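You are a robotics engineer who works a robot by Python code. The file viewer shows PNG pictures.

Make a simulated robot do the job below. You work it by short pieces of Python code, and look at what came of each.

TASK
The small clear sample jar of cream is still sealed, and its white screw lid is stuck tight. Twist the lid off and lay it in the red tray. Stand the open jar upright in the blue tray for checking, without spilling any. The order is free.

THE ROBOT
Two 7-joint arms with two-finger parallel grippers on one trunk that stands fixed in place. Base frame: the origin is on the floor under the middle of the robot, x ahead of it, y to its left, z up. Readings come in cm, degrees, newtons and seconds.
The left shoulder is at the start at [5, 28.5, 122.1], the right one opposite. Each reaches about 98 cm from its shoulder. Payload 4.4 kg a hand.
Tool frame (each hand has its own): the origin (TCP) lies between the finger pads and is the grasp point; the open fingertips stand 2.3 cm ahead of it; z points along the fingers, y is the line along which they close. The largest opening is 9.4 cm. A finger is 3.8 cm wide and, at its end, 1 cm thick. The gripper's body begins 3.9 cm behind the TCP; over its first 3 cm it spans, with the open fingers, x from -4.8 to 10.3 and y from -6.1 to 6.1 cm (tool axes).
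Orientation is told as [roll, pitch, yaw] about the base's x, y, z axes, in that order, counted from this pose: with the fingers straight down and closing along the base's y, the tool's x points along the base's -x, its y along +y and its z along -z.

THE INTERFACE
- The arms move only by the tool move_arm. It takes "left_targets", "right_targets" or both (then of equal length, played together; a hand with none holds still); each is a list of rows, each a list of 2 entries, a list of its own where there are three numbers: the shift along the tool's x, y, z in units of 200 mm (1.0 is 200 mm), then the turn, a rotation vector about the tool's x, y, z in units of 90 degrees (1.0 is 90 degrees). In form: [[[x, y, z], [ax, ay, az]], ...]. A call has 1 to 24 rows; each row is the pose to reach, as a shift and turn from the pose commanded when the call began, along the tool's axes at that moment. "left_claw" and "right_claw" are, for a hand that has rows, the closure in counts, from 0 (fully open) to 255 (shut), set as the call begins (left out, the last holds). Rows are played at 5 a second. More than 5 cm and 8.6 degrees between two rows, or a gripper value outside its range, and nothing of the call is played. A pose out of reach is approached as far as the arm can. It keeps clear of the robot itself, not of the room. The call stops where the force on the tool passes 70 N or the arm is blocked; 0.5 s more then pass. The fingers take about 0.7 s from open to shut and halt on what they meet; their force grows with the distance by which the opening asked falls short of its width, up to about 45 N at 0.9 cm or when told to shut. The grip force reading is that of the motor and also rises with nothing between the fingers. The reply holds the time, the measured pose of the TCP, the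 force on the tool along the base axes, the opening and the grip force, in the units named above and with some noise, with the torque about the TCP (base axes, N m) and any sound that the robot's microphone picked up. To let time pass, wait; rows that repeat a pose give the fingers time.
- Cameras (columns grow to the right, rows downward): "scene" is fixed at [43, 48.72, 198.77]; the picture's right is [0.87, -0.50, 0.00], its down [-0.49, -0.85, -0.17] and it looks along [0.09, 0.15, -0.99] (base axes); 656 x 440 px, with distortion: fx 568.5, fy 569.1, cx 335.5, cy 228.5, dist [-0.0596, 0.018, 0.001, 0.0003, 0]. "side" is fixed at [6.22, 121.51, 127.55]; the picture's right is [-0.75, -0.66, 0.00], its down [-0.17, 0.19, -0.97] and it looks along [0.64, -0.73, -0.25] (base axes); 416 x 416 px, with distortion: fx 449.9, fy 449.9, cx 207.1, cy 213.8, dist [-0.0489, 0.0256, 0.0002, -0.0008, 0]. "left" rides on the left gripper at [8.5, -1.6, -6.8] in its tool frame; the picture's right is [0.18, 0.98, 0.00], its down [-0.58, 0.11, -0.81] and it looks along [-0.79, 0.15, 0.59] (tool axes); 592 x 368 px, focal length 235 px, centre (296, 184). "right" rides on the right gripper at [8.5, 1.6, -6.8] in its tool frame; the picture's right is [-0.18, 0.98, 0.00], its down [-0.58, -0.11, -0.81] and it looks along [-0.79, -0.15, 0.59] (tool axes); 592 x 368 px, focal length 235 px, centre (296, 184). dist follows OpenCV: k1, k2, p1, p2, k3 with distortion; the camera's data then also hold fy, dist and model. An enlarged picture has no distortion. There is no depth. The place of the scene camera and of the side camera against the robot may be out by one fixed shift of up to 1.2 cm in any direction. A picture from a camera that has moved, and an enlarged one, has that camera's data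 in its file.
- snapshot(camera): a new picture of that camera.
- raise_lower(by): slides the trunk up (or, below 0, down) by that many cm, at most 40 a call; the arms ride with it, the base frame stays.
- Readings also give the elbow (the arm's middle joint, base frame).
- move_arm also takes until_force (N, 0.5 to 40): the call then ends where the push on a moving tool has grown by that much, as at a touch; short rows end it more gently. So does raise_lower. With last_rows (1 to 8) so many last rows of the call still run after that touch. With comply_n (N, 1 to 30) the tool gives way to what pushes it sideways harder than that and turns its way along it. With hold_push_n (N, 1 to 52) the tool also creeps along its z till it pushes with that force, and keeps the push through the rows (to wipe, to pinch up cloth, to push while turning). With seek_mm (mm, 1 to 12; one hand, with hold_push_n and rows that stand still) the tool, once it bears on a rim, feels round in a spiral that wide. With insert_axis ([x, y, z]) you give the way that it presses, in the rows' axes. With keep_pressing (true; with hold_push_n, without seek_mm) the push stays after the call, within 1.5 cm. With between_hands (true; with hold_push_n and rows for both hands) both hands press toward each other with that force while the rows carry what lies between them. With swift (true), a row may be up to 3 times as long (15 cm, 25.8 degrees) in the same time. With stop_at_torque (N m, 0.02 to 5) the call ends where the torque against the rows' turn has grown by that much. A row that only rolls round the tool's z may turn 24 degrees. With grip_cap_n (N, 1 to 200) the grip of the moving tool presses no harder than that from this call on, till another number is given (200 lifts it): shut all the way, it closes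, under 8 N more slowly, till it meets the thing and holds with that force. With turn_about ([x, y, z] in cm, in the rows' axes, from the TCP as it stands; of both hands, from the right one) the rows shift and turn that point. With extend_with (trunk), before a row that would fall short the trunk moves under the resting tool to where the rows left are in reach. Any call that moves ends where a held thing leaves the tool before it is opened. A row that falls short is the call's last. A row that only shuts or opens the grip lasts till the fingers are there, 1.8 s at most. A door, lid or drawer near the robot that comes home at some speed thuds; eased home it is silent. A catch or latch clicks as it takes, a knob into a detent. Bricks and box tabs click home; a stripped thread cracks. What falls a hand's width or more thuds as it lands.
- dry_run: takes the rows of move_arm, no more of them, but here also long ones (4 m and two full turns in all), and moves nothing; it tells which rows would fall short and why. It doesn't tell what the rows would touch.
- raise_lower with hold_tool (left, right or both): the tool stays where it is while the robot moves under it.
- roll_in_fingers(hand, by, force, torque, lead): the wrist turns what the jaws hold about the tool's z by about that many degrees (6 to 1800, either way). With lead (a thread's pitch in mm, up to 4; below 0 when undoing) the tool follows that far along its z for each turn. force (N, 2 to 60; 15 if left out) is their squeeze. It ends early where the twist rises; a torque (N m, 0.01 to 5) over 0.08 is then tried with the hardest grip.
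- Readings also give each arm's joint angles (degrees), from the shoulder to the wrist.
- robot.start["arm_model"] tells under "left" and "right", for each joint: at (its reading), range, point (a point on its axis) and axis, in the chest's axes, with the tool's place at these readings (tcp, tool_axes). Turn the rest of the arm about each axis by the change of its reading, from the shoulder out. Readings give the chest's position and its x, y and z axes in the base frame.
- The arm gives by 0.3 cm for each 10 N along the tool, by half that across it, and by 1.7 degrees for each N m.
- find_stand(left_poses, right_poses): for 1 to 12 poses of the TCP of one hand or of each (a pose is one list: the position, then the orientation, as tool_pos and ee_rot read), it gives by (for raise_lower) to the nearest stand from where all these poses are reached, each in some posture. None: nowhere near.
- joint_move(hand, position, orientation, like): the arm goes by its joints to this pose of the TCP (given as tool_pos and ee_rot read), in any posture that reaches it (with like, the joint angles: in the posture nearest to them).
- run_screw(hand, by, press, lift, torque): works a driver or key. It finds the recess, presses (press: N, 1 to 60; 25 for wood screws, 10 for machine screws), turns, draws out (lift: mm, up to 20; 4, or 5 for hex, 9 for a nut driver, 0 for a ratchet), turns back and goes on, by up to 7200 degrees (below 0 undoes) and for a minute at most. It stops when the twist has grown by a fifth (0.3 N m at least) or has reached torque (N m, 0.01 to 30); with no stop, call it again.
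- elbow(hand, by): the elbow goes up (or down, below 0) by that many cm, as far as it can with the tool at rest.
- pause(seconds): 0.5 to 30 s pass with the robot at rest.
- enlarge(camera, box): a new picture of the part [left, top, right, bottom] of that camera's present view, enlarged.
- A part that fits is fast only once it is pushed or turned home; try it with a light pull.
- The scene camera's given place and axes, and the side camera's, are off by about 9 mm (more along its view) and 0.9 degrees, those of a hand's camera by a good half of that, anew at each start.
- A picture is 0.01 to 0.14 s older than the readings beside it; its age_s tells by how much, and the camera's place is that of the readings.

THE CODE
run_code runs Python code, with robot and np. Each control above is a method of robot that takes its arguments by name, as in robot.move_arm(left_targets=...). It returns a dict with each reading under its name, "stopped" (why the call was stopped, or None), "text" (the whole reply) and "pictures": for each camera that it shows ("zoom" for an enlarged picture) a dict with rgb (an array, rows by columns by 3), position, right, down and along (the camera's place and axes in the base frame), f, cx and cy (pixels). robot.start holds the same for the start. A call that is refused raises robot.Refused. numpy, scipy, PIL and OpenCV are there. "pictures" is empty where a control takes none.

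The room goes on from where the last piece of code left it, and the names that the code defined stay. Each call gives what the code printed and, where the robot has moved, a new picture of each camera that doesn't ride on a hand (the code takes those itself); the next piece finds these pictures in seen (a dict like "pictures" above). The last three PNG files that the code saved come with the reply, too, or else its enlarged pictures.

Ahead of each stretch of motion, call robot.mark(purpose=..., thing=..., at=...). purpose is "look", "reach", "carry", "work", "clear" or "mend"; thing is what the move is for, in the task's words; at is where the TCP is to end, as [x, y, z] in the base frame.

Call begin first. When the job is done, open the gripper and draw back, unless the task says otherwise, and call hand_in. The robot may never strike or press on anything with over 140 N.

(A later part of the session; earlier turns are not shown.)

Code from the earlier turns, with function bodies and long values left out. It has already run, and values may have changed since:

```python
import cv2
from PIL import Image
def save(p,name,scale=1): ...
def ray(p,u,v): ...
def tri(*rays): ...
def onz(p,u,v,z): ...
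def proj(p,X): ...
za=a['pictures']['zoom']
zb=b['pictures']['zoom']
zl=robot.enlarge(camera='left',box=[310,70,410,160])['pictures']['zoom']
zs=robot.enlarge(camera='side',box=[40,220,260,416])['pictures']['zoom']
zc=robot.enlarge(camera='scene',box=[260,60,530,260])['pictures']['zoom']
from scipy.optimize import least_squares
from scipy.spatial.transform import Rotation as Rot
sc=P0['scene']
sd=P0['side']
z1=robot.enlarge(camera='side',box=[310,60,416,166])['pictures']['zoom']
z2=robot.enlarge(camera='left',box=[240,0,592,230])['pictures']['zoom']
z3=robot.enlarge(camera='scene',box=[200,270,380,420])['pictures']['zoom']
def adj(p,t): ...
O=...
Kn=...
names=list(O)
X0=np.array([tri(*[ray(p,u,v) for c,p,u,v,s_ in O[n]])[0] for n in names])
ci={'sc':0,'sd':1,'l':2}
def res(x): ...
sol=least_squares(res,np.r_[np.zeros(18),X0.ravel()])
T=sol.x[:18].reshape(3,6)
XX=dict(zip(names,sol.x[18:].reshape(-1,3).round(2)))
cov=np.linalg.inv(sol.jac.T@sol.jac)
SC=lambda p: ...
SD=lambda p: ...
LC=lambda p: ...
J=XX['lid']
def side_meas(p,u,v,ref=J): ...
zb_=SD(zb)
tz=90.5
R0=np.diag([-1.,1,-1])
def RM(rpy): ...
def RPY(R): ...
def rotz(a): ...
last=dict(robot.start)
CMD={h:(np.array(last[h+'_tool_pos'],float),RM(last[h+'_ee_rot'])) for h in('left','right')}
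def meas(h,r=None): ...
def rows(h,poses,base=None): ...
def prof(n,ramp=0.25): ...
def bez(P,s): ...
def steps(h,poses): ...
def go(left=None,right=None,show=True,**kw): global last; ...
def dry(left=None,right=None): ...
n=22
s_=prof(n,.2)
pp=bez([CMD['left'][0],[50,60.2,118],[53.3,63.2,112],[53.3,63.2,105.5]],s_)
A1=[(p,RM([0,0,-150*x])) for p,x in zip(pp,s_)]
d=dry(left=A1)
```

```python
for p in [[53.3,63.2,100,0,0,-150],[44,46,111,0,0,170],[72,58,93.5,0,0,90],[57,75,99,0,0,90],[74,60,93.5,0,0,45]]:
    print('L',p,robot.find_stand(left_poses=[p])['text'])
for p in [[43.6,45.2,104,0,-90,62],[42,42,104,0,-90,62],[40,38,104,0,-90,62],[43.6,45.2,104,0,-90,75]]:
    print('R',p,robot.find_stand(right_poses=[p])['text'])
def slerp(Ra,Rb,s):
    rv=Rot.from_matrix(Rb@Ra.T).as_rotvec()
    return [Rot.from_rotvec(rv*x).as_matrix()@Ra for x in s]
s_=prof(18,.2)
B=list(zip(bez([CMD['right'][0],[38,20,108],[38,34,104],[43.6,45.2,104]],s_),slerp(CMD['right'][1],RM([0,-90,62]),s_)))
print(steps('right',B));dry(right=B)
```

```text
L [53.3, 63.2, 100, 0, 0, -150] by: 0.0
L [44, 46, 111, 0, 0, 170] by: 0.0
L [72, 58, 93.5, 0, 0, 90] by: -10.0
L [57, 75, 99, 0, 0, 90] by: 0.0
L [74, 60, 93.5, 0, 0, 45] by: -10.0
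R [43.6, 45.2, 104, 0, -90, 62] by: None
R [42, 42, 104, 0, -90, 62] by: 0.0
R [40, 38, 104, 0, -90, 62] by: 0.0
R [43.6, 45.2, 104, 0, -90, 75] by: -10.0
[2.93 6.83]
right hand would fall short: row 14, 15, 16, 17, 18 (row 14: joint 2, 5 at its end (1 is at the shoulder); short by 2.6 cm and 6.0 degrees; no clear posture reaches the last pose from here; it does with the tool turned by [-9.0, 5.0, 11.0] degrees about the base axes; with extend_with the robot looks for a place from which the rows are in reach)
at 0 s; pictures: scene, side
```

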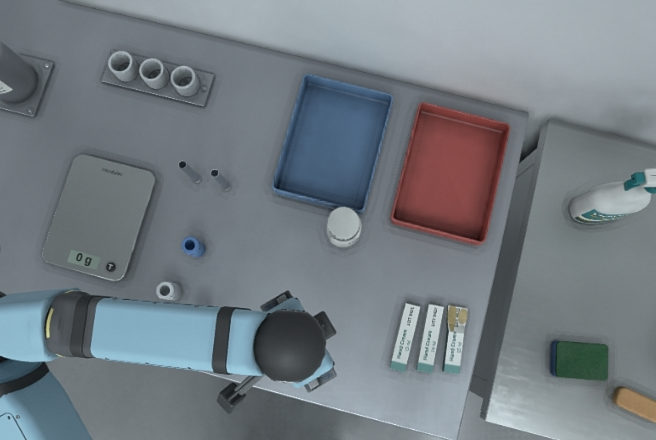

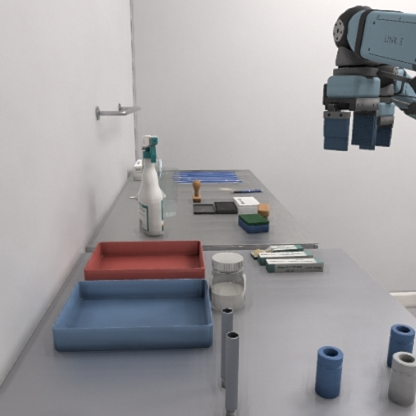

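```python
AM=robot.start['arm_model']
def fk(h,q,chest=np.array([0.03,-0.07,122.14])):
    m=AM[h];R=np.eye(3);t=np.zeros(3);pts=[]
    for i in range(7):
        ax=np.array(m['axis'][i]);ax=ax/np.linalg.norm(ax);p=np.array(m['point'][i])
        pts.append(R@p+t+chest)
        Ri=Rot.from_rotvec(ax*np.radians(q[i]-m['at'][i])).as_matrix()
        t=t+R@(p-Ri@p);R=R@Ri
    return R@np.array(m['tcp'])+t+chest,R@np.array(m['tool_axes']).T,pts
def ik(h,p,R,q0,w=0.003,chest=np.array([0.03,-0.07,122.14])):
    rg=np.array(AM[h]['range']);q0=np.clip(q0,rg[:,0]+.1,rg[:,1]-.1)
    f=lambda q:(lambda a:np.r_[a[0]-p,np.degrees(Rot.from_matrix(a[1]@R.T).as_rotvec())*.3,w*(q-q0)])(fk(h,q,chest))
    s=least_squares(f,q0,bounds=(rg[:,0],rg[:,1]));return s.x,np.linalg.norm(s.fun[:6])
for H,az in [((44,36,104.5),62),((44,36,104.5),75),((46,34,104.5),60),((44,36,104.5),50),((42,36,104.5),55),((44,33,104.5),55),((44,36,107),55)]:
    H=np.array(H,float);dirn=np.array([np.cos(np.radians(az)),np.sin(np.radians(az)),0])
    s_=prof(18,.2)
    B=list(zip(bez([CMD['right'][0],H-dirn*20+[0,0,3],H-dirn*10,H-dirn*.8],s_),slerp(CMD['right'][1],RM([0,-90,az]),np.minimum(1,s_*1.25))))
    q=np.array(AM['right']['at'])
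    for p,R in B: q,e=ik('right',p,R,q)
    print(H,az,q.round(0),round(e,2),fk('right',q)[2][3].round(0),steps('right',B));dry(right=B)
for p in [(72,58,93.5),(70,57,93.5),(76,62,93.5)]:
    q=np.array(AM['left']['at']);q,e=ik('left',np.array(p),RM([0,0,45]),q);print(p,q.round(0),e)
    dry(left=[(np.array(p)+[0,0,10],RM([0,0,45])),(np.array(p),RM([0,0,45]))])
```

```text
[ 44.   36.  104.5] 62 [ 105.  -23. -115.   90. -164.   47.  -68.] 6.62 [ 42. -10. 131.] [2.39 8.54]
right hand would fall short: row 11, 12, 13, 14, 15, 16, 17, 18 (row 11: joint 5 at its end (1 is at the shoulder); short by 1.9 cm and 7.0 degrees; another posture of the arm reaches the last pose; with extend_with the robot looks for a place from which the rows are in reach)
[ 44.   36.  104.5] 75 [  43.  -12.  -72.   88. -162.   21. -159.] 0.0 [ 33. -18.  93.] [2.28 9.06]
every row is in reach
[ 46.   34.  104.5] 60 [ 109.  -23. -119.   91. -164.   49.  -61.] 6.59 [ 41. -11. 134.] [2.26 8.47]
right hand would fall short: row 11, 12, 13, 14, 15, 16, 17, 18 (row 11: joint 5 at its end (1 is at the shoulder); short by 1.8 cm and 7.0 degrees; another posture of the arm reaches the last pose; with extend_with the robot looks for a place from which the rows are in reach)
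[ 44.   36.  104.5] 50 [ 102.  -23. -114.   91. -164.   58.  -68.] 5.59 [ 42. -10. 129.] [2.51 8.13]
right hand would fall short: row 12, 13, 14, 15, 16, 17, 18 (row 12: the arm would meet the robot's body; short by 1.4 cm and 4.0 degrees; another posture of the arm reaches the last pose; with extend_with the robot looks for a place from which the rows are in reach)
[ 42.   36.  104.5] 55 [ 103.  -23. -113.   93. -164.   56.  -68.] 5.98 [ 42. -10. 130.] [2.52 8.29]
right hand would fall short: row 12, 13, 14, 15, 16, 17, 18 (row 12: joint 5 at its end (1 is at the shoulder); short by 2.4 cm and 8.0 degrees; another posture of the arm reaches the last pose; with extend_with the robot looks for a place from which the rows are in reach)
[ 44.   33.  104.5] 55 [ 109.  -23. -118.   96. -164.   57.  -59.] 5.93 [ 41. -11. 134.] [2.32 8.29]
right hand would fall short: row 11, 12, 13, 14, 15, 16, 17, 18 (row 11: joint 5 at its end (1 is at the shoulder); short by 0.6 cm and 2.0 degrees; another posture of the arm reaches the last pose; with extend_with the robot looks for a place from which the rows are in reach)
[ 44.  36. 107.] 55 [ 107.  -23. -114.   92. -164.   54.  -65.] 5.36 [ 42. -10. 132.] [2.41 8.29]
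right hand would fall short: row 12, 13, 14, 15, 16, 17, 18 (row 12: the arm would meet the robot's body; short by 2.0 cm and 7.0 degrees; another posture of the arm reaches the last pose; with extend_with the robot looks for a place from which the rows are in reach)
(72, 58, 93.5) [ 56.  43. -38.  56.  55. -97.  45.] 0.0049128786873965866
left hand would fall short: row 2 (row 2: joint 1, 2 at its end (1 is at the shoulder); short by 4.2 cm and 0.0 degrees; another posture of the arm reaches the last pose; with extend_with the robot looks for a place from which the rows are in reach)
(70, 57, 93.5) [ 53.  45. -37.  63.  56. -98.  48.] 0.004165809419293373
left hand would fall short: row 2 (row 2: joint 1, 2 at its end (1 is at the shoulder); short by 0.9 cm and 0.0 degrees; another posture of the arm reaches the last pose; with extend_with the robot looks for a place from which the rows are in reach)
(76, 62, 93.5) [ 66.  37. -43.  35.  53. -92.  34.] 0.010000192734195978
left hand would fall short: row 1, 2 (row 1: joint 1, 2 at its end (1 is at the shoulder); short by 2.0 cm and 2.0 degrees; another posture of the arm reaches the last pose; with extend_with the robot looks for a place from which the rows are in reach)
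at 0 s; pictures: scene, side
```

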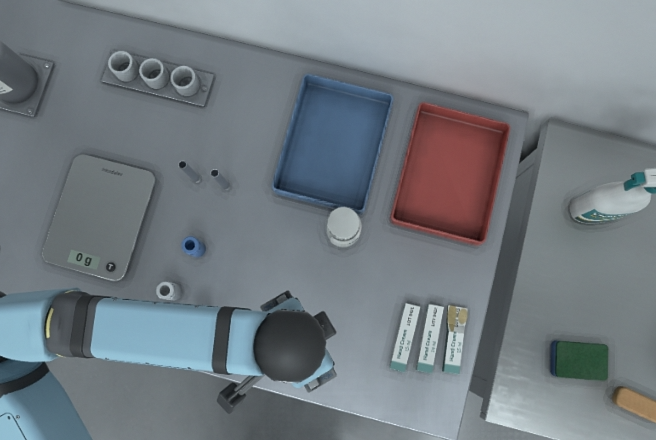

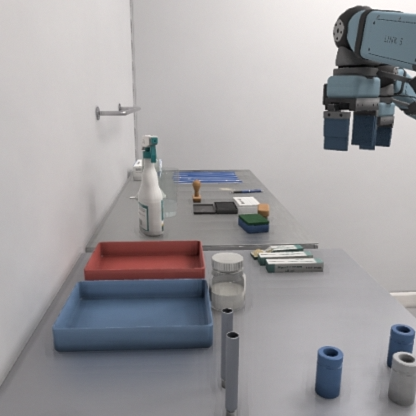

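```python
def ik_el(h,p,R,q0,ez):
    rg=np.array(AM[h]['range'])
    f=lambda q:(lambda a:np.r_[a[0]-p,np.degrees(Rot.from_matrix(a[1]@R.T).as_rotvec())*.3,0.1*(a[2][3][2]-ez),1e-4*(q-q0)])(fk(h,q))
    s=least_squares(f,q0,bounds=(rg[:,0],rg[:,1]));return s.x,np.linalg.norm(s.fun[:6])
def showpath(h,qa,qb,n=8):
    for t in np.linspace(0,1,n+1):
        p,R,pts=fk(h,qa+(qb-qa)*t);print('  ',p.round(1),'z',R[:,2].round(2),'cam',(p+R@[10,0,-7]).round(0),'el',pts[3].round(0))
qL0=np.array(AM['left']['at']);qR0=np.array(AM['right']['at'])
for ez in (120,115,110):
    q,e=ik_el('left',np.array([53.3,63.2,106]),RM([0,0,-160]),np.array([60,55,-40,85,65,-100,-150.]),ez);print(ez,q.round(0),e);showpath('left',qL0,q,6)
H=np.array([44,36,104.5]);az=65;dirn=np.array([np.cos(np.radians(az)),np.sin(np.radians(az)),0])
for ez in (98,104,110):
    q,e=ik_el('right',H-dirn*9,RM([0,-90,az]),np.array([55,-5,-75,95,0,-35,10.]),ez);print(ez,q.round(0),e);showpath('right',qR0,q,6)
    q,e=ik_el('right',H-dirn*.8,RM([0,-90,az]),q,ez);print(' final',q.round(0),e)
```

```text
120 [  72.   80.  -69.   93.   87.  -93. -148.] 1.066912718956762e-06
   [ 38.3  49.2 121. ] z [ 0. -0. -1.] cam [ 28.  49. 128.] el [  5.  70. 129.]
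   [ 40.7  52.6 119. ] z [ 0.02 -0.05 -1.  ] cam [ 32.  57. 126.] el [  5.  70. 126.]
   [ 43.1  55.5 116.5] z [ 0.03 -0.08 -1.  ] cam [ 37.  64. 123.] el [  6.  70. 124.]
   [ 45.6  57.9 113.6] z [ 0.03 -0.09 -1.  ] cam [ 43.  68. 120.] el [  7.  70. 122.]
   [ 48.2  59.9 110.8] z [ 0.03 -0.09 -1.  ] cam [ 50.  70. 117.] el [  9.  70. 121.]
   [ 50.8  61.6 108.1] z [ 0.01 -0.05 -1.  ] cam [ 57.  69. 115.] el [ 11.  70. 120.]
   [ 53.3  63.2 106. ] z [ 0.  0. -1.] cam [ 63.  67. 113.] el [ 14.  69. 120.]
115 [  44.   76.  -35.   93.   80. -101. -149.] 1.59847359383145e-06
   [ 38.3  49.2 121. ] z [ 0. -0. -1.] cam [ 28.  49. 128.] el [  5.  70. 129.]
   [ 40.9  52.6 119.5] z [ 0.03 -0.03 -1.  ] cam [ 32.  57. 126.] el [  6.  70. 126.]
   [ 43.4  55.6 117.3] z [ 0.04 -0.05 -1.  ] cam [ 37.  64. 124.] el [  7.  70. 123.]
   [ 45.9  58.2 114.8] z [ 0.05 -0.05 -1.  ] cam [ 43.  68. 121.] el [  8.  70. 121.]
   [ 48.4  60.4 111.9] z [ 0.04 -0.05 -1.  ] cam [ 51.  70. 119.] el [ 10.  70. 118.]
   [ 50.8  62.  108.9] z [ 0.02 -0.03 -1.  ] cam [ 57.  70. 116.] el [ 12.  70. 117.]
   [ 53.3  63.2 106. ] z [-0.  0. -1.] cam [ 63.  67. 113.] el [ 14.  69. 115.]
110 [  34.   69.  -17.   93.   72. -109. -151.] 2.1697375200540495e-06
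   [ 38.3  49.2 121. ] z [ 0. -0. -1.] cam [ 28.  49. 128.] el [  5.  70. 129.]
   [ 41.1  52.6 119.8] z [ 0.04 -0.02 -1.  ] cam [ 32.  57. 126.] el [  6.  70. 125.]
   [ 43.7  55.8 117.9] z [ 0.06 -0.02 -1.  ] cam [ 37.  64. 124.] el [  7.  70. 122.]
   [ 46.2  58.5 115.5] z [ 0.07 -0.03 -1.  ] cam [ 44.  69. 122.] el [  9.  70. 118.]
   [ 48.6  60.7 112.6] z [ 0.06 -0.02 -1.  ] cam [ 51.  71. 119.] el [ 11.  70. 115.]
   [ 51.   62.3 109.4] z [ 0.04 -0.01 -1.  ] cam [ 57.  70. 117.] el [ 13.  69. 113.]
   [ 53.3  63.2 106. ] z [-0.  0. -1.] cam [ 63.  67. 113.] el [ 15.  67. 110.]
98 [ 55.  -1. -87. 104. -19. -38.  72.] 6.294845644703067e-06
   [ 50.8   5.5 116.5] z [-0.  0. -1.] cam [ 41.   6. 123.] el [ 47. -33. 122.]
   [ 44.9  13.1 112.4] z [-0.29  0.36 -0.89] cam [ 38.  14. 123.] el [ 47. -32. 118.]
   [ 39.5  19.3 111.9] z [-0.49  0.65 -0.57] cam [ 40.  20. 124.] el [ 46. -31. 114.]
   [ 36.9  23.9 113.1] z [-0.49  0.85 -0.18] cam [ 45.  22. 122.] el [ 45. -29. 109.]
   [ 37.2  26.8 113.4] z [-0.26  0.96  0.11] cam [ 49.  23. 113.] el [ 44. -28. 105.]
   [ 39.1  28.2 110.7] z [0.09 0.98 0.18] cam [ 46.  22. 103.] el [ 42. -27. 102.]
   [ 40.2  27.8 104.5] z [ 0.42  0.91 -0.  ] cam [37. 21. 95.] el [ 39. -26.  98.]
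 final [ 54. -11. -84.  89. -18. -31.  68.] 7.595166925657357e-07
104 [ 65.  -1. -95. 104. -23. -41.  87.] 7.192683654444502e-06
   [ 50.8   5.5 116.5] z [-0.  0. -1.] cam [ 41.   6. 123.] el [ 47. -33. 122.]
   [ 45.2  13.2 112.5] z [-0.25  0.35 -0.9 ] cam [ 39.  15. 123.] el [ 47. -32. 119.]
   [ 40.   19.5 111.6] z [-0.44  0.64 -0.62] cam [ 41.  21. 124.] el [ 47. -31. 116.]
   [ 37.1  24.2 112.3] z [-0.46  0.85 -0.27] cam [ 46.  23. 121.] el [ 46. -29. 113.]
   [ 37.   27.3 112.4] z [-0.26  0.97  0.01] cam [ 48.  23. 113.] el [ 45. -28. 110.]
   [ 38.7  28.6 109.9] z [0.07 0.99 0.11] cam [ 45.  22. 102.] el [ 44. -27. 107.]
   [ 40.2  27.8 104.5] z [ 0.42  0.91 -0.  ] cam [37. 21. 95.] el [ 43. -26. 104.]
 final [ 64. -10. -93.  89. -23. -35.  87.] 5.598532464552841e-07
110 [  74.   -3. -103.  104.  -26.  -45.  100.] 7.683090737143282e-06
   [ 50.8   5.5 116.5] z [-0.  0. -1.] cam [ 41.   6. 123.] el [ 47. -33. 122.]
   [ 45.3  13.4 112.6] z [-0.23  0.35 -0.91] cam [ 39.  15. 123.] el [ 47. -32. 120.]
   [ 40.1  19.9 111.5] z [-0.41  0.63 -0.66] cam [ 41.  22. 124.] el [ 47. -30. 118.]
   [ 37.   24.7 111.8] z [-0.43  0.84 -0.34] cam [ 45.  24. 121.] el [ 47. -29. 116.]
   [ 36.6  27.9 111.6] z [-0.25  0.96 -0.07] cam [ 48.  24. 112.] el [ 46. -27. 114.]
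   [ 38.2  29.  109.3] z [0.06 1.   0.05] cam [ 45.  22. 102.] el [ 46. -26. 112.]
   [ 40.2  27.8 104.5] z [ 0.42  0.91 -0.  ] cam [37. 21. 95.] el [ 45. -25. 110.]
 final [  73.  -11. -101.   89.  -25.  -39.  101.] 5.628020898815317e-07
at 0 s; pictures: none, as the robot has not moved
```

```python
robot.mark(purpose='reach',thing='white screw lid of the sample jar',at=[53.3,63.2,100.0])
last=robot.joint_move(hand='left',position=[53.3,63.2,105.0],orientation=[0,0,-160],like=[44,76,-35,93,80,-101,-149])
print(last['text'])
CMD['left']=(np.array([53.3,63.2,105.0]),RM([0,0,-160]))
l1=robot.snapshot(camera='left')['pictures']['left'];save(l1,'l.png',2)
s1=robot.enlarge(camera='side',box=[175,200,285,320])['pictures']['zoom'];save(s1,'s.png',2)
print(proj(l1,J)*2)
```

```text
time_s: 4.1
left_tool_pos: [53.31, 63.15, 105.01]
left_ee_rot: [0.1, -0.1, -159.9]
left_wrist_force: [0.5, 0.3, -0.2]
left_wrist_torque: [0.02, 0.0, 0.01]
left_finger_gap: 9.39
left_gripper_force: 0.0
left_joint angles: [42.2, 75.0, -33.3, 92.7, 79.3, -100.3, -148.9]
left_elbow: [14.21, 68.8, 114.67]
right_tool_pos: [50.81, 5.56, 116.34]
right_ee_rot: [0.0, 0.0, 0.0]
right_wrist_force: [0.1, -0.6, -0.3]
right_wrist_torque: [-0.02, 0.02, 0.01]
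right_finger_gap: 9.39
right_gripper_force: 0.0
right_joint angles: [89.2, 8.6, -74.7, 95.6, -89.2, 105.2, -92.9]
right_elbow: [46.83, -32.86, 122.23]
trunk travel left (down, up): [-30.0, 26.3]
chest position: [-0.01, -0.04, 122.19]
chest axes: [[1.0, 0.0, -0.0001], [0.0, 1.0, 0.0], [0.0001, 0.0, 1.0]]
[591.4861134  200.62444592]
at 4 s; pictures: scene, side, l.png, s.png
```

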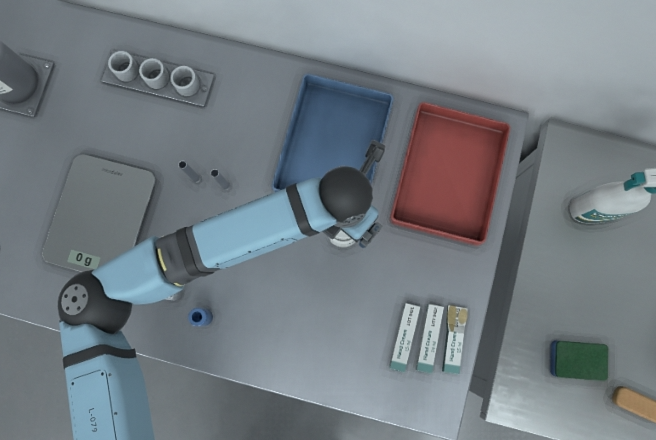

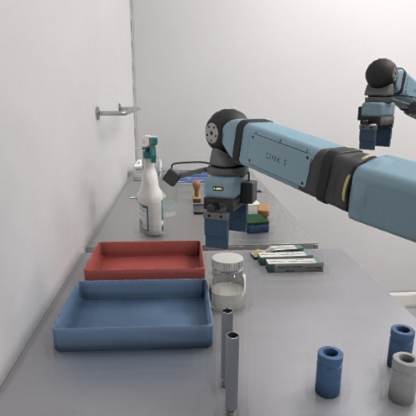

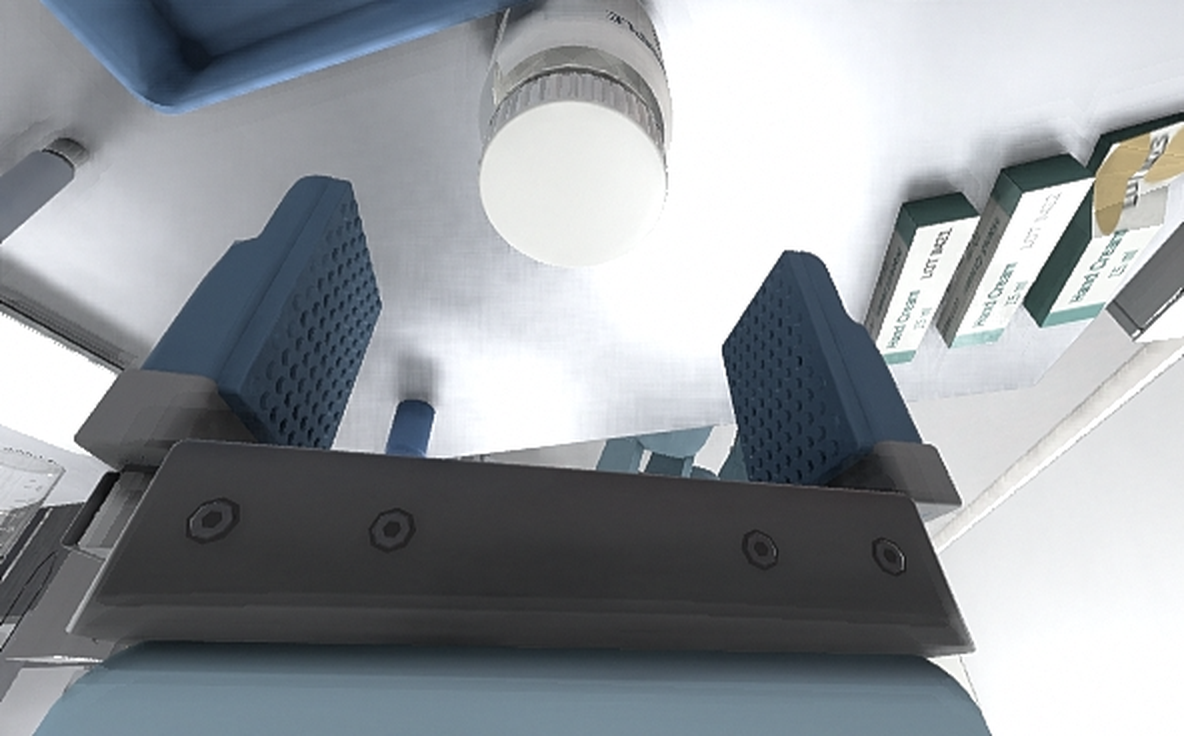

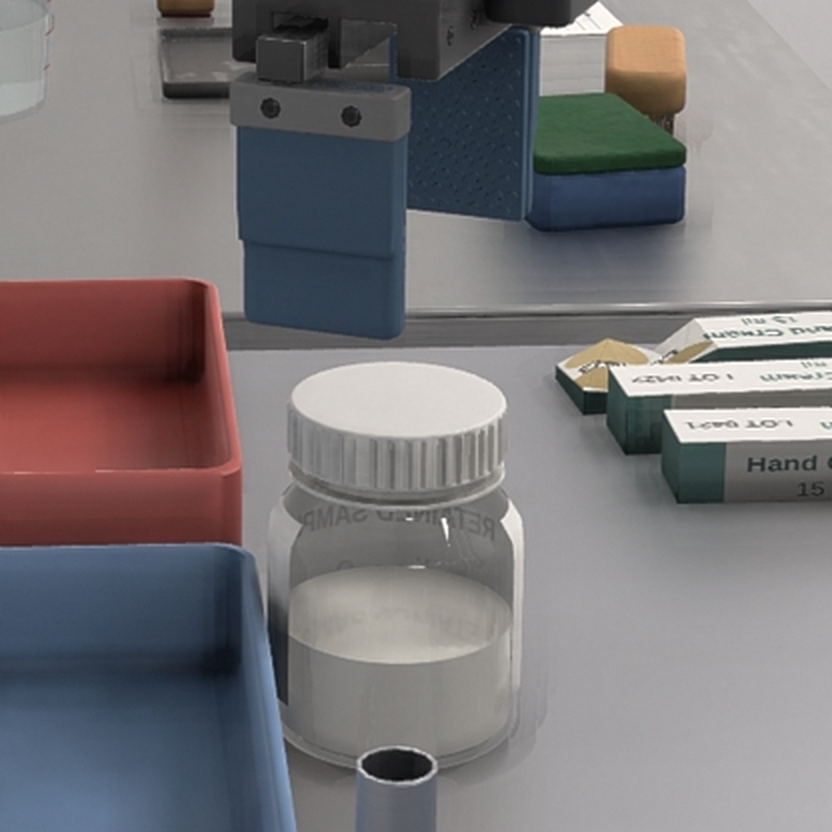

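```python
zl1=robot.enlarge(camera='left',box=[160,30,420,190])['pictures']['zoom']
pL,RL=meas('left')
def draw(p,pts,name,scale=2,col=(255,0,0),cam=None):
    im=np.array(Image.fromarray(p['rgb']).resize((int(p['rgb'].shape[1]*scale),int(p['rgb'].shape[0]*scale)),Image.LANCZOS))
    for X in pts:
        u,v=(proj(cam or p,X))*scale
        if abs(u)<5000 and abs(v)<5000: cv2.circle(im,(int(round(u)),int(round(v))),2,col,-1)
    Image.fromarray(im).save(name)
def circ(c,r,n=36): return [np.array(c)+[r*np.cos(t),r*np.sin(t),0] for t in np.linspace(0,2*np.pi,n,endpoint=False)]
tips=[pL+RL@[x,y,2.3] for x in(-1.9,1.9) for y in(-4.7,4.7)]
draw(zl1,tips+circ(J,2.8),'l.png')
draw(s1,tips+[pL+RL@[x,y,2.3] for x in(-1.9,1.9) for y in(-5.7,5.7)]+circ(J,2.8)+circ(J-[0,0,1.6],2.8),'s.png',cam=SD(s1))
```

```text
at 4 s; pictures: l.png, s.png
```

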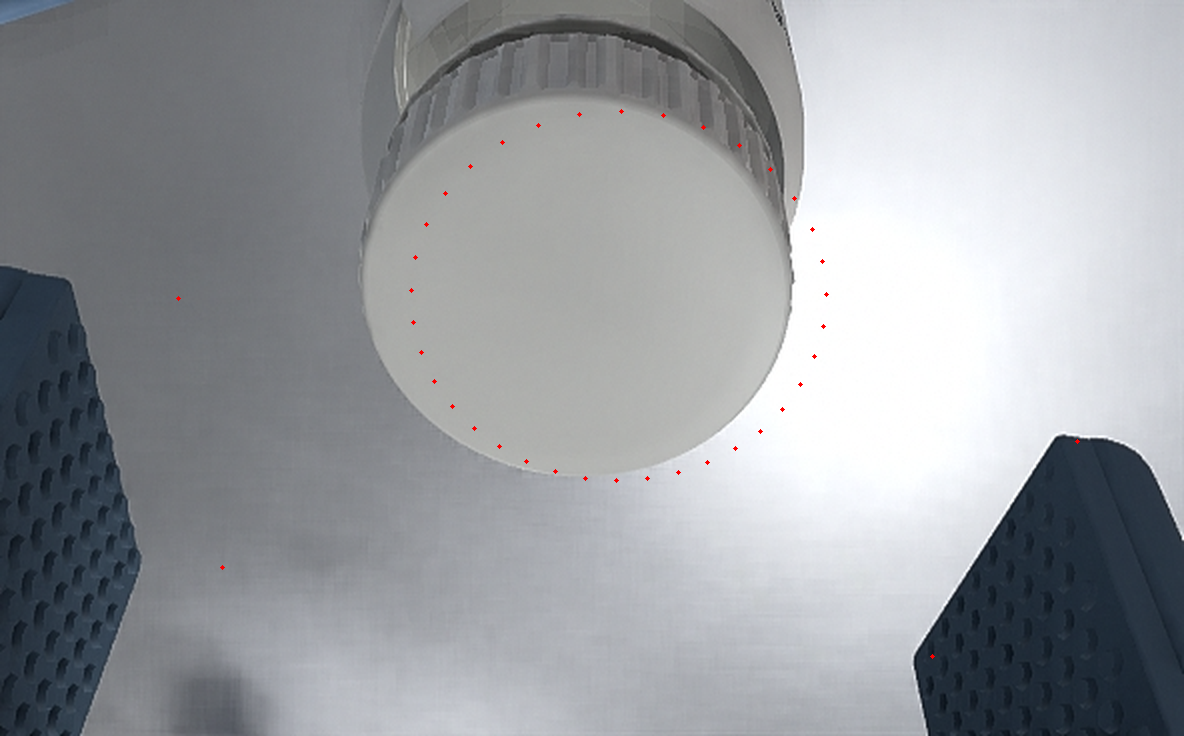

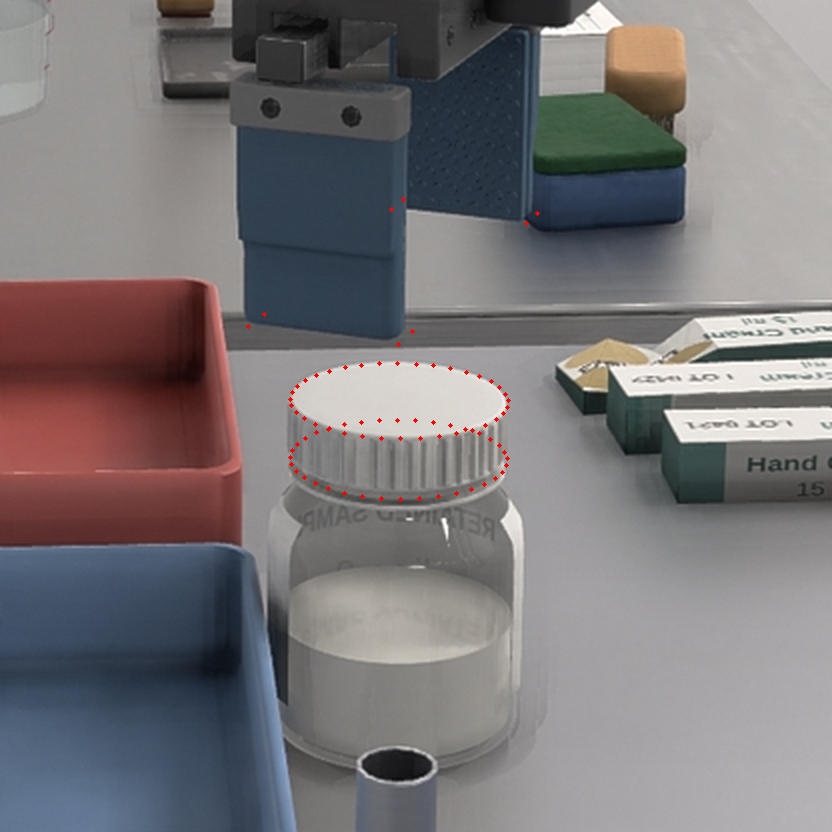

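```python
def adjt(p,t,Rt):
    return adj(p,np.r_[Rt@t[:3],Rt@t[3:]])
RL0=RM(robot.start['left_ee_rot']);pL0=np.array(robot.start['left_tool_pos'])
def mk(c,p,T_):
    if c=='sc':return adj(p,T_[0])
    if c=='sd':return adj(p,T_[1])
    if c=='l':return adjt(p,T_[2],RL0)
    if c=='l1':return adjt(p,T_[2],RL)
O2={k:list(v) for k,v in O.items()}
O2['bNR'].append(('l1',l1,170/2,110/2,2.5))
O2['tf']=[('sd',zs,872/2.5,838/2.5,3),('l',z2,953/2,93/2,3),('sc',sc,453/2,375/2,1.5),('l1',l1,72/2,150/2,2.5)]
O2['box1']=[('sc',sc,812/2,606/2,.8),('l1',l1,978/2,215/2,1),('sd',s1,662/2,409/2,2)]
O2['box1b']=[('sc',sc,840/2,611/2,.8),('l1',l1,978/2,215/2,1)]
del O2['box1'],O2['box1b']
Kn2=Kn+[('l1',zl1,70/2,279/2,pL+RL@[1.85,-4.7,2.3],1.5),('l1',zl1,141/2,558/2,pL+RL@[-1.85,-4.7,2.3],1.5),('l1',zl1,1060/2,435/2,pL+RL@[1.85,4.7,2.3],1.5),('l1',zl1,913/2,659/2,pL+RL@[-1.85,4.7,2.3],1.5),
('sd',s1,245/2,322/2,pL+RL@[1.9,-5.6,2.3],1.5),('sd',s1,396/2,339/2,pL+RL@[-1.9,-5.6,2.3],1.5),('sd',s1,523/2,220/2,pL+RL@[-1.9,4.7,2.3],1.5)]
rim=[('l1',zl1,u/2,v/2) for u,v in [(363,280),(385,192),(450,125),(570,92),(690,122),(765,190),(790,285),(768,380),(700,447),(590,476),(480,447),(395,376)]]
names2=list(O2)
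X0=np.array([XX.get(n,[38,82.2,90.2]) for n in names2])
def res2(x):
    T_=x[:18].reshape(3,6);rad=x[18];X=x[19:].reshape(-1,3);r=[]
    for n,Xi in zip(names2,X):
        for c,p,u,v,s_ in O2[n]: r+=list((proj(mk(c,p,T_),Xi)-[u,v])/s_)
    for c,p,u,v,Xi,s_ in Kn2: r+=list((proj(mk(c,p,T_),Xi)-[u,v])/s_)
    for c,p,u,v in rim:
        o,d=ray(mk(c,p,T_),u,v);q=o+d*(X[0,2]-.05-o[2])/d[2];r.append((np.linalg.norm(q[:2]-X[0,:2])-rad)/.05)
    r.append((rad-2.8)/.05)
    r+=list(T_[0]/[.8,.8,1,.6,.6,.6])+list(T_[1]/[.9,.9,.8,.6,.6,.6])+list(T_[2]/[.5,.4,.5,.5,.5,.5])
    z=X[1:9,2]; r+=list((z-z.mean())/0.1)
    return np.array(r)
sol=least_squares(res2,np.r_[T[:2].ravel(),np.zeros(6),2.8,X0.ravel()],loss='soft_l1')
T2=sol.x[:18].reshape(3,6);print(T2.round(2),sol.cost,sol.x[18])
XX2=dict(zip(names2,sol.x[19:].reshape(-1,3).round(2)))
for n in names2:print(n,XX2[n])
print(sol.fun.round(1))
J2=XX2['lid']
draw(zl1,tips+circ(J2,2.8)+circ(J2-[0,0,1.4],2.8),'l.png',cam=mk('l1',zl1,T2))
```

```text
[[ 0.61  0.19 -2.06 -0.3   0.38 -0.17]
 [-0.32  0.2  -0.68  0.02  0.01  0.37]
 [-0.56  0.68  0.68  0.01 -0.13  0.05]] 121.90914950738251 2.747282983347936
lid [53.18 63.05 99.06]
bNL [45.46 76.08 94.14]
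bNR [52.62 66.87 94.24]
bFR [74.18 80.5  94.12]
bFL [61.93 92.61 94.13]
rNL [61.62 59.86 94.13]
rNR [73.91 47.77 94.14]
rFR [90.36 64.29 94.13]
rFL [78.06 76.49 94.14]
t1 [ 38.1   81.73 100.9 ]
t2 [ 33.85  86.   100.92]
tf [38.07 81.82 90.02]
[  0.8   1.1   0.6   0.3  -0.2   0.6  -0.3  -0.2  -0.3  -0.5  -0.3  -0.5
 -28.9  -0.4   7.9   8.5  59.7  -7.9  -0.2  -0.1   0.1  -0.6   0.2  -0.2
   0.3  -0.    0.4   0.3   0.2   0.    0.1  -0.4   0.4  -0.2  -0.2  -0.1
  -0.4  -0.4  -0.5  -0.4  -0.1   0.1   0.1  -0.2   0.1   0.7  -0.   -0.1
   0.1  -0.1   0.2   0.1  -0.    0.    0.1  -0.   -0.    0.1  -0.   -0.
   1.   -0.3  -0.1  -0.4   0.1  -0.1  -0.4  -0.7   0.1  -0.2   0.1   0.2
   0.5  -0.2  -0.1  -0.2  -0.3   0.1   0.1  -0.2   0.6  -0.5  -0.5   0.1
   0.3  -0.6   0.6   2.3  -0.3  -0.2  -0.3   0.3  -0.2  -0.1  -0.6   0.5
  -0.5   0.2   0.1   0.1  -0.   -0.3  -0.1   0.3  -0.9   0.1   0.6   0.3
  -1.3  -0.3  -1.1   0.8   0.2  -2.1  -0.5   0.6  -0.3  -0.4   0.2  -0.9
   0.    0.    0.6  -1.1   1.7   1.4   0.   -0.3   0.1  -0.1   0.9  -0.2
  -0.2  -0.1  -0.   -0.2  -0.1]
at 4 s; pictures: l.png
```

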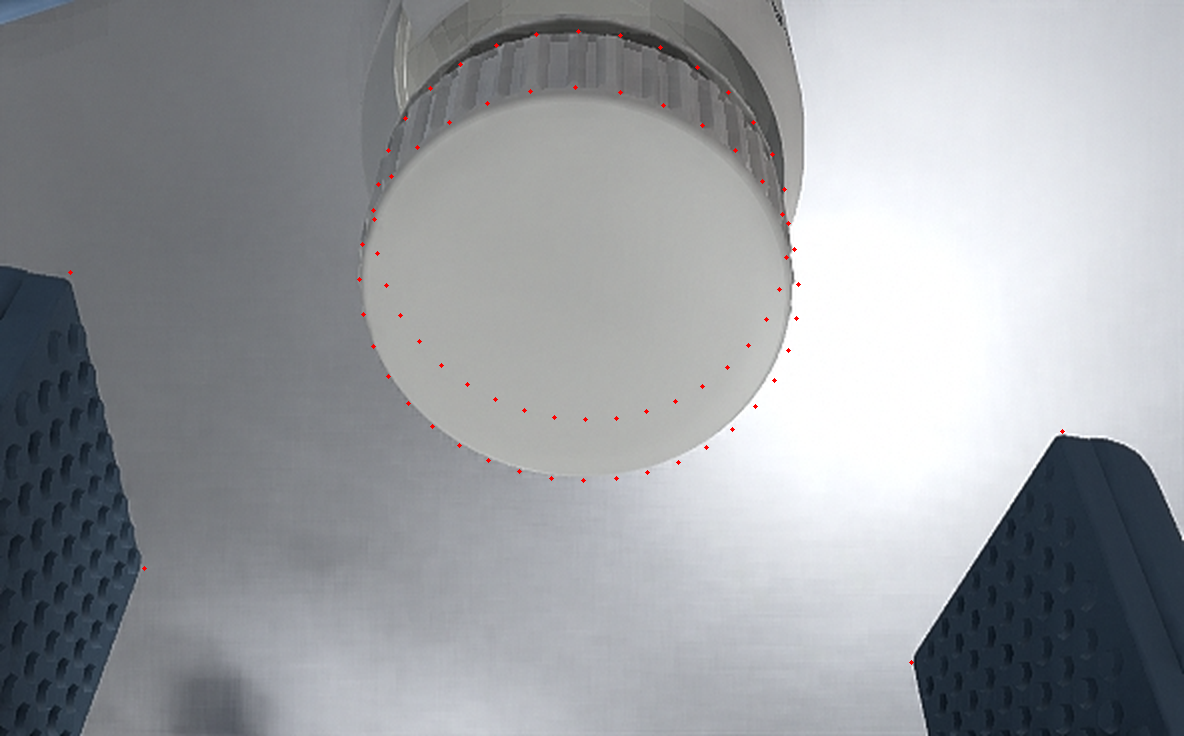

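```python
O2['bNL'].append(O2['bNR'].pop())
sol=least_squares(res2,np.r_[T2.ravel(),2.8,X0.ravel()],loss='soft_l1')
T2=sol.x[:18].reshape(3,6);print(T2.round(2),sol.cost,sol.x[18])
XX2=dict(zip(names2,sol.x[19:].reshape(-1,3).round(2)))
for n in names2:print(n,XX2[n])
J2=XX2['lid']
SD=lambda p:adj(p,T2[1]);SC=lambda p:adj(p,T2[0])
draw(s1,tips+circ(J2,2.8)+circ(J2-[0,0,1.4],2.8)+circ([J2[0],J2[1],90.1],3.2),'s.png',cam=SD(s1))
s2=robot.enlarge(camera='side',box=[205,245,255,295])['pictures']['zoom'];save(s2,'s2.png',2)
```

```text
[[ 0.53  0.35 -1.99 -0.45  0.31 -0.22]
 [-0.34  0.23 -0.63  0.03  0.06  0.38]
 [-0.55  0.72  0.68  0.15 -0.12  0.13]] 14.256664888761591 2.7500183827904743
lid [53.17 63.05 99.05]
bNL [45.56 75.92 93.93]
bNR [57.9  63.71 93.92]
bFR [74.34 80.43 93.92]
bFL [62.06 92.56 93.94]
rNL [61.74 59.78 93.94]
rNR [74.07 47.64 93.94]
rFR [90.56 64.19 93.92]
rFL [78.22 76.42 93.94]
t1 [ 38.14  81.67 100.84]
t2 [ 33.91  85.93 100.86]
tf [38.13 81.83 89.99]
at 4 s; pictures: s.png, s2.png
```

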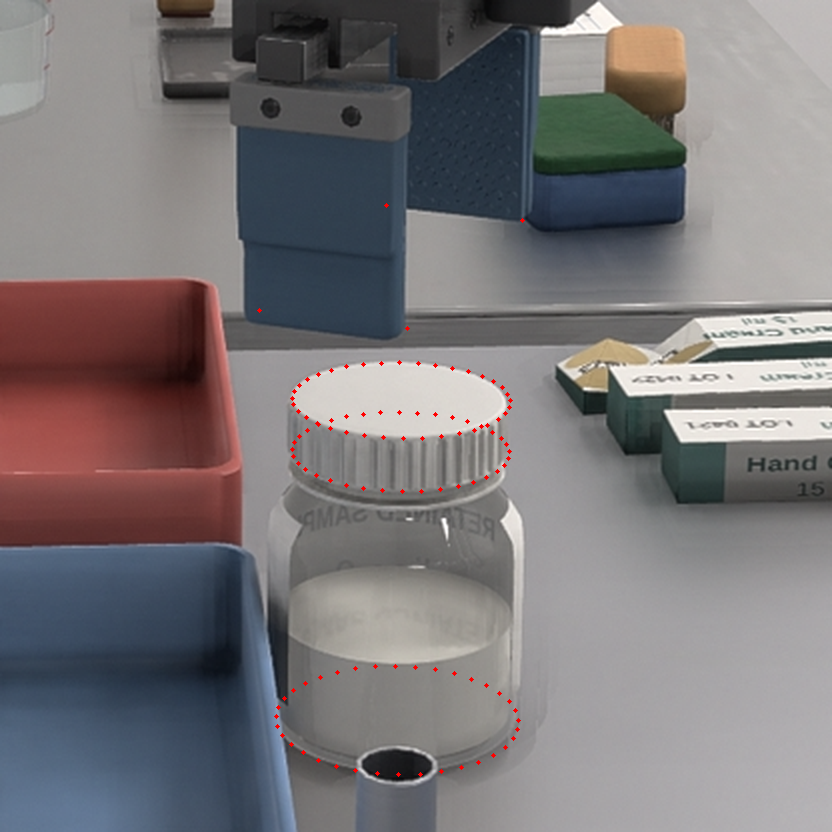

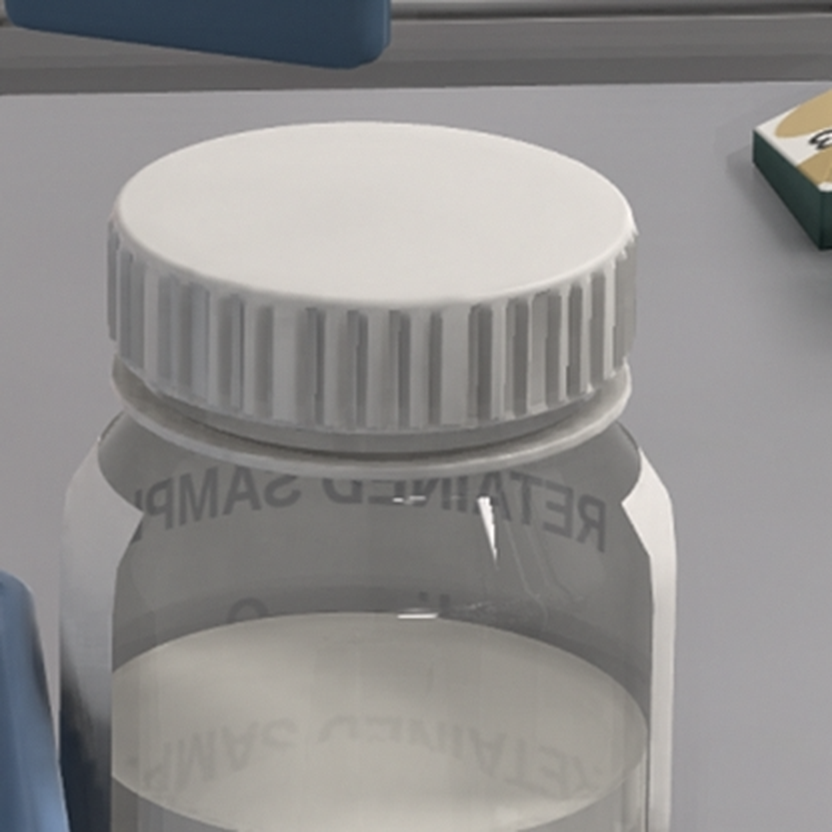

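```python
G=np.array([53.21,63.08,99.92]);Rg=RM([0,0,-160])
robot.mark(purpose='reach',thing='white screw lid of the sample jar',at=G.tolist())
p0=CMD['left'][0]
r=go(left=[(p0+(G-p0)*x,Rg) for x in prof(5,.4)],left_claw=50,show=False)
print(r['stopped'],r['left_tool_pos'],r['left_wrist_force'],r['left_finger_gap'])
if not r['stopped']:
    r=go(left=[(G,Rg)],left_claw=255,grip_cap_n=30)
s2=robot.enlarge(camera='side',box=[195,230,265,315])['pictures']['zoom'];save(s2,'s2.png',2)
l2=robot.snapshot(camera='left')['pictures']['left'];save(l2,'l.png',2)
```

```text
None [53.22, 63.13, 99.89] [-0.5, -0.1, -0.1] 7.62
time_s: 6.7
left_tool_pos: [53.23, 63.14, 99.89]
left_ee_rot: [0.1, -0.1, -159.9]
left_wrist_force: [0.5, 0.8, -0.4]
left_mean force: [-0.19, 0.05, -0.04]
left_wrist_torque: [0.02, -0.01, 0.03]
left_finger_gap: 5.43
left_gripper_force: 26.6
left_joint angles: [37.5, 74.8, -34.7, 92.4, 78.2, -94.3, -149.0]
left_elbow: [13.51, 68.99, 113.67]
right_tool_pos: [50.8, 5.55, 116.33]
right_ee_rot: [0.0, 0.0, 0.0]
right_wrist_force: [0.2, -0.7, -0.1]
right_mean force: [-0.05, 0.07, 0.2]
right_wrist_torque: [-0.01, 0.0, 0.0]
right_finger_gap: 9.39
right_gripper_force: 0.1
right_joint angles: [89.2, 8.6, -74.7, 95.6, -89.2, 105.2, -92.9]
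right_elbow: [46.83, -32.86, 122.23]
left joints allow a turn about the tool's z of: [20.0, -330.0]
trunk travel left (down, up): [-30.0, 26.3]
chest position: [-0.02, -0.04, 122.19]
chest axes: [[1.0, 0.0, 0.0], [0.0, 1.0, 0.0], [0.0, 0.0, 1.0]]
at 7 s; pictures: scene, side, s2.png, l.png
```

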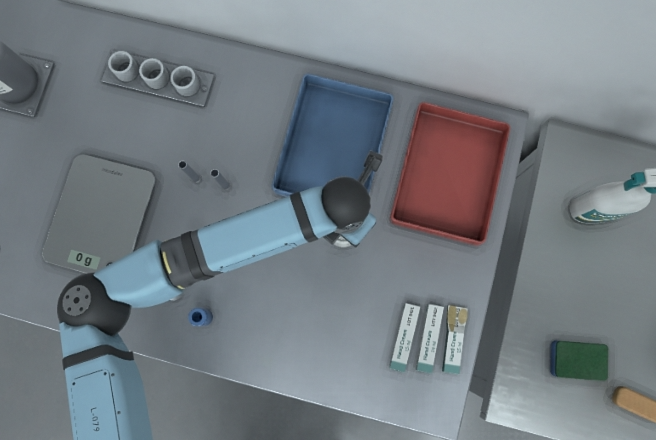

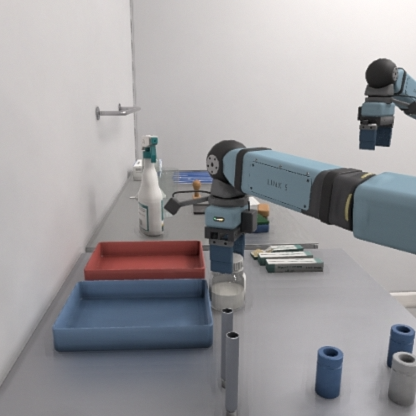

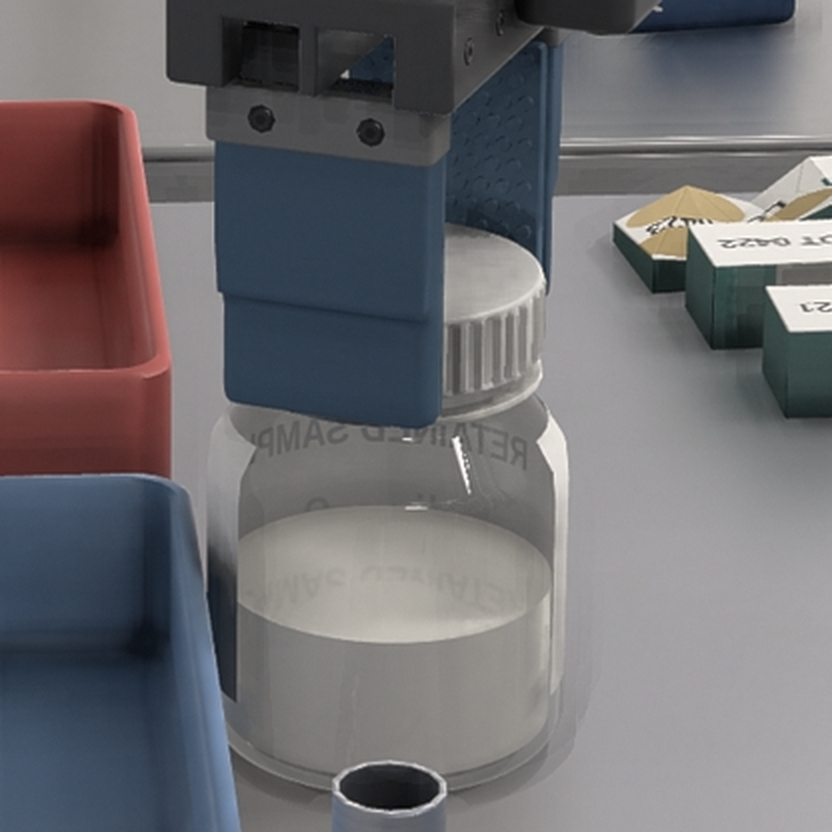

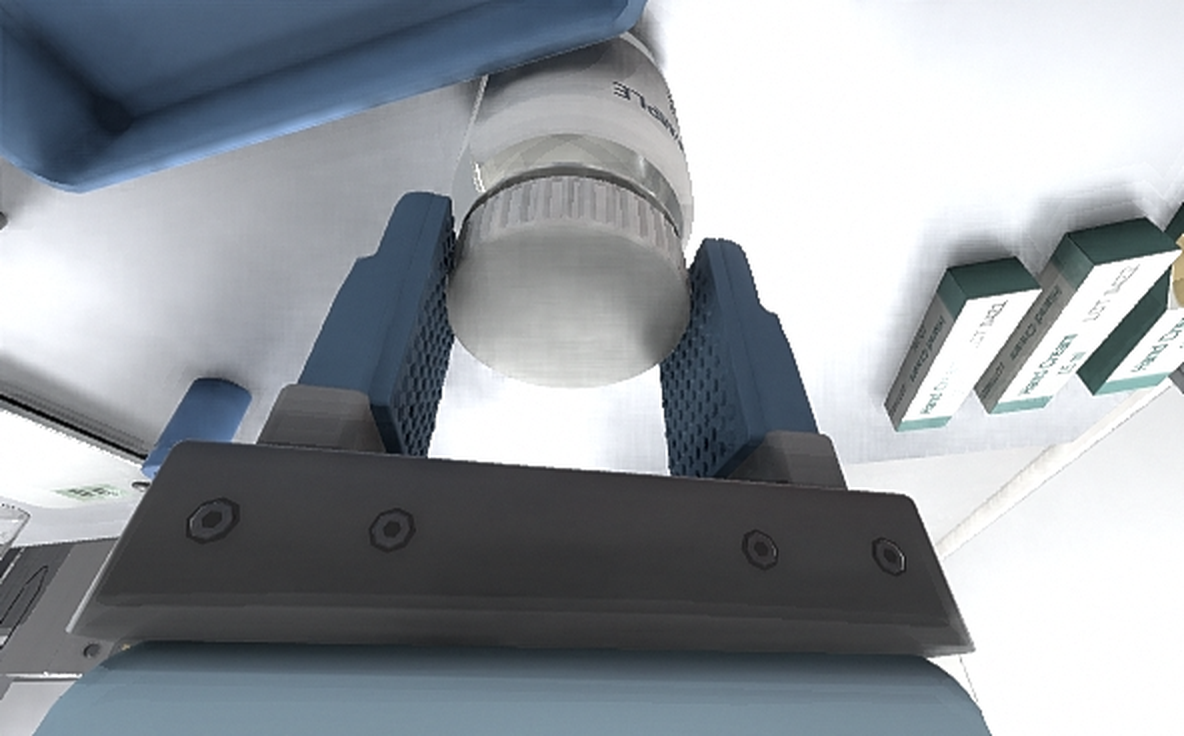

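```python
H=np.array([44,36,104.5]);az=65;dirn=np.array([np.cos(np.radians(az)),np.sin(np.radians(az)),0])
PR=(H-dirn*.6).round(2);RR=RM([0,-90,az])
q,e=ik_el('right',PR,RR,np.array([64,-10,-93,89,-23,-35,87.]),104);print(q.round(0),e);showpath('right',qR0,q,8)
robot.mark(purpose='reach',thing='sample jar (holding place for its body)',at=PR.tolist())
last=robot.joint_move(hand='right',position=PR.tolist(),orientation=[0,-90,az],like=q.round(1).tolist())
print(last['text']);CMD['right']=(PR,RR)
r1=robot.snapshot(camera='right')['pictures']['right'];save(r1,'r.png',2)
```

```text
[ 64. -10. -92.  89. -23. -35.  87.] 5.552634526689864e-08
   [ 50.8   5.5 116.5] z [-0.  0. -1.] cam [ 41.   6. 123.] el [ 47. -33. 122.]
   [ 47.2  12.  113.3] z [-0.2   0.27 -0.94] cam [ 40.  13. 123.] el [ 47. -31. 120.]
   [ 43.6  18.  111.9] z [-0.37  0.5  -0.78] cam [ 40.  20. 124.] el [ 47. -29. 117.]
   [ 40.8  23.2 111.9] z [-0.46  0.7  -0.55] cam [ 44.  24. 124.] el [ 46. -28. 115.]
   [ 39.4  27.6 112.3] z [-0.45  0.85 -0.29] cam [ 48.  27. 121.] el [ 46. -26. 113.]
   [ 39.6  31.1 112.4] z [-0.32  0.95 -0.07] cam [ 51.  28. 115.] el [ 45. -24. 110.]
   [ 40.8  33.6 111.4] z [-0.1   0.99  0.07] cam [ 51.  28. 107.] el [ 44. -22. 108.]
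   [ 42.5  35.1 108.7] z [0.17 0.98 0.09] cam [ 47.  28. 100.] el [ 43. -21. 106.]
   [ 43.7  35.5 104.5] z [0.42 0.91 0.  ] cam [41. 29. 94.] el [ 42. -19. 104.]
time_s: 11.0
left_tool_pos: [53.23, 63.15, 99.89]
left_ee_rot: [0.1, -0.1, -159.9]
left_wrist_force: [0.2, 0.3, -0.8]
left_wrist_torque: [0.02, -0.01, -0.02]
left_finger_gap: 5.42
left_gripper_force: 26.5
left_joint angles: [38.1, 75.0, -35.4, 92.4, 78.4, -94.1, -148.9]
left_elbow: [13.91, 69.06, 113.63]
right_tool_pos: [43.77, 35.49, 104.46]
right_ee_rot: [50.5, -89.7, 14.6]
right_wrist_force: [0.0, 0.9, 0.2]
right_wrist_torque: [0.03, 0.01, 0.0]
right_finger_gap: 9.39
right_gripper_force: 0.1
right_joint angles: [71.4, -11.0, -98.9, 89.1, -24.8, -37.4, 98.6]
right_elbow: [43.56, -18.56, 108.79]
trunk travel left (down, up): [-30.0, 26.3]
chest position: [-0.03, -0.04, 122.17]
chest axes: [[1.0, 0.0, 0.0], [0.0, 1.0, 0.0], [0.0, 0.0, 1.0]]
at 11 s; pictures: scene, side, r.png
```

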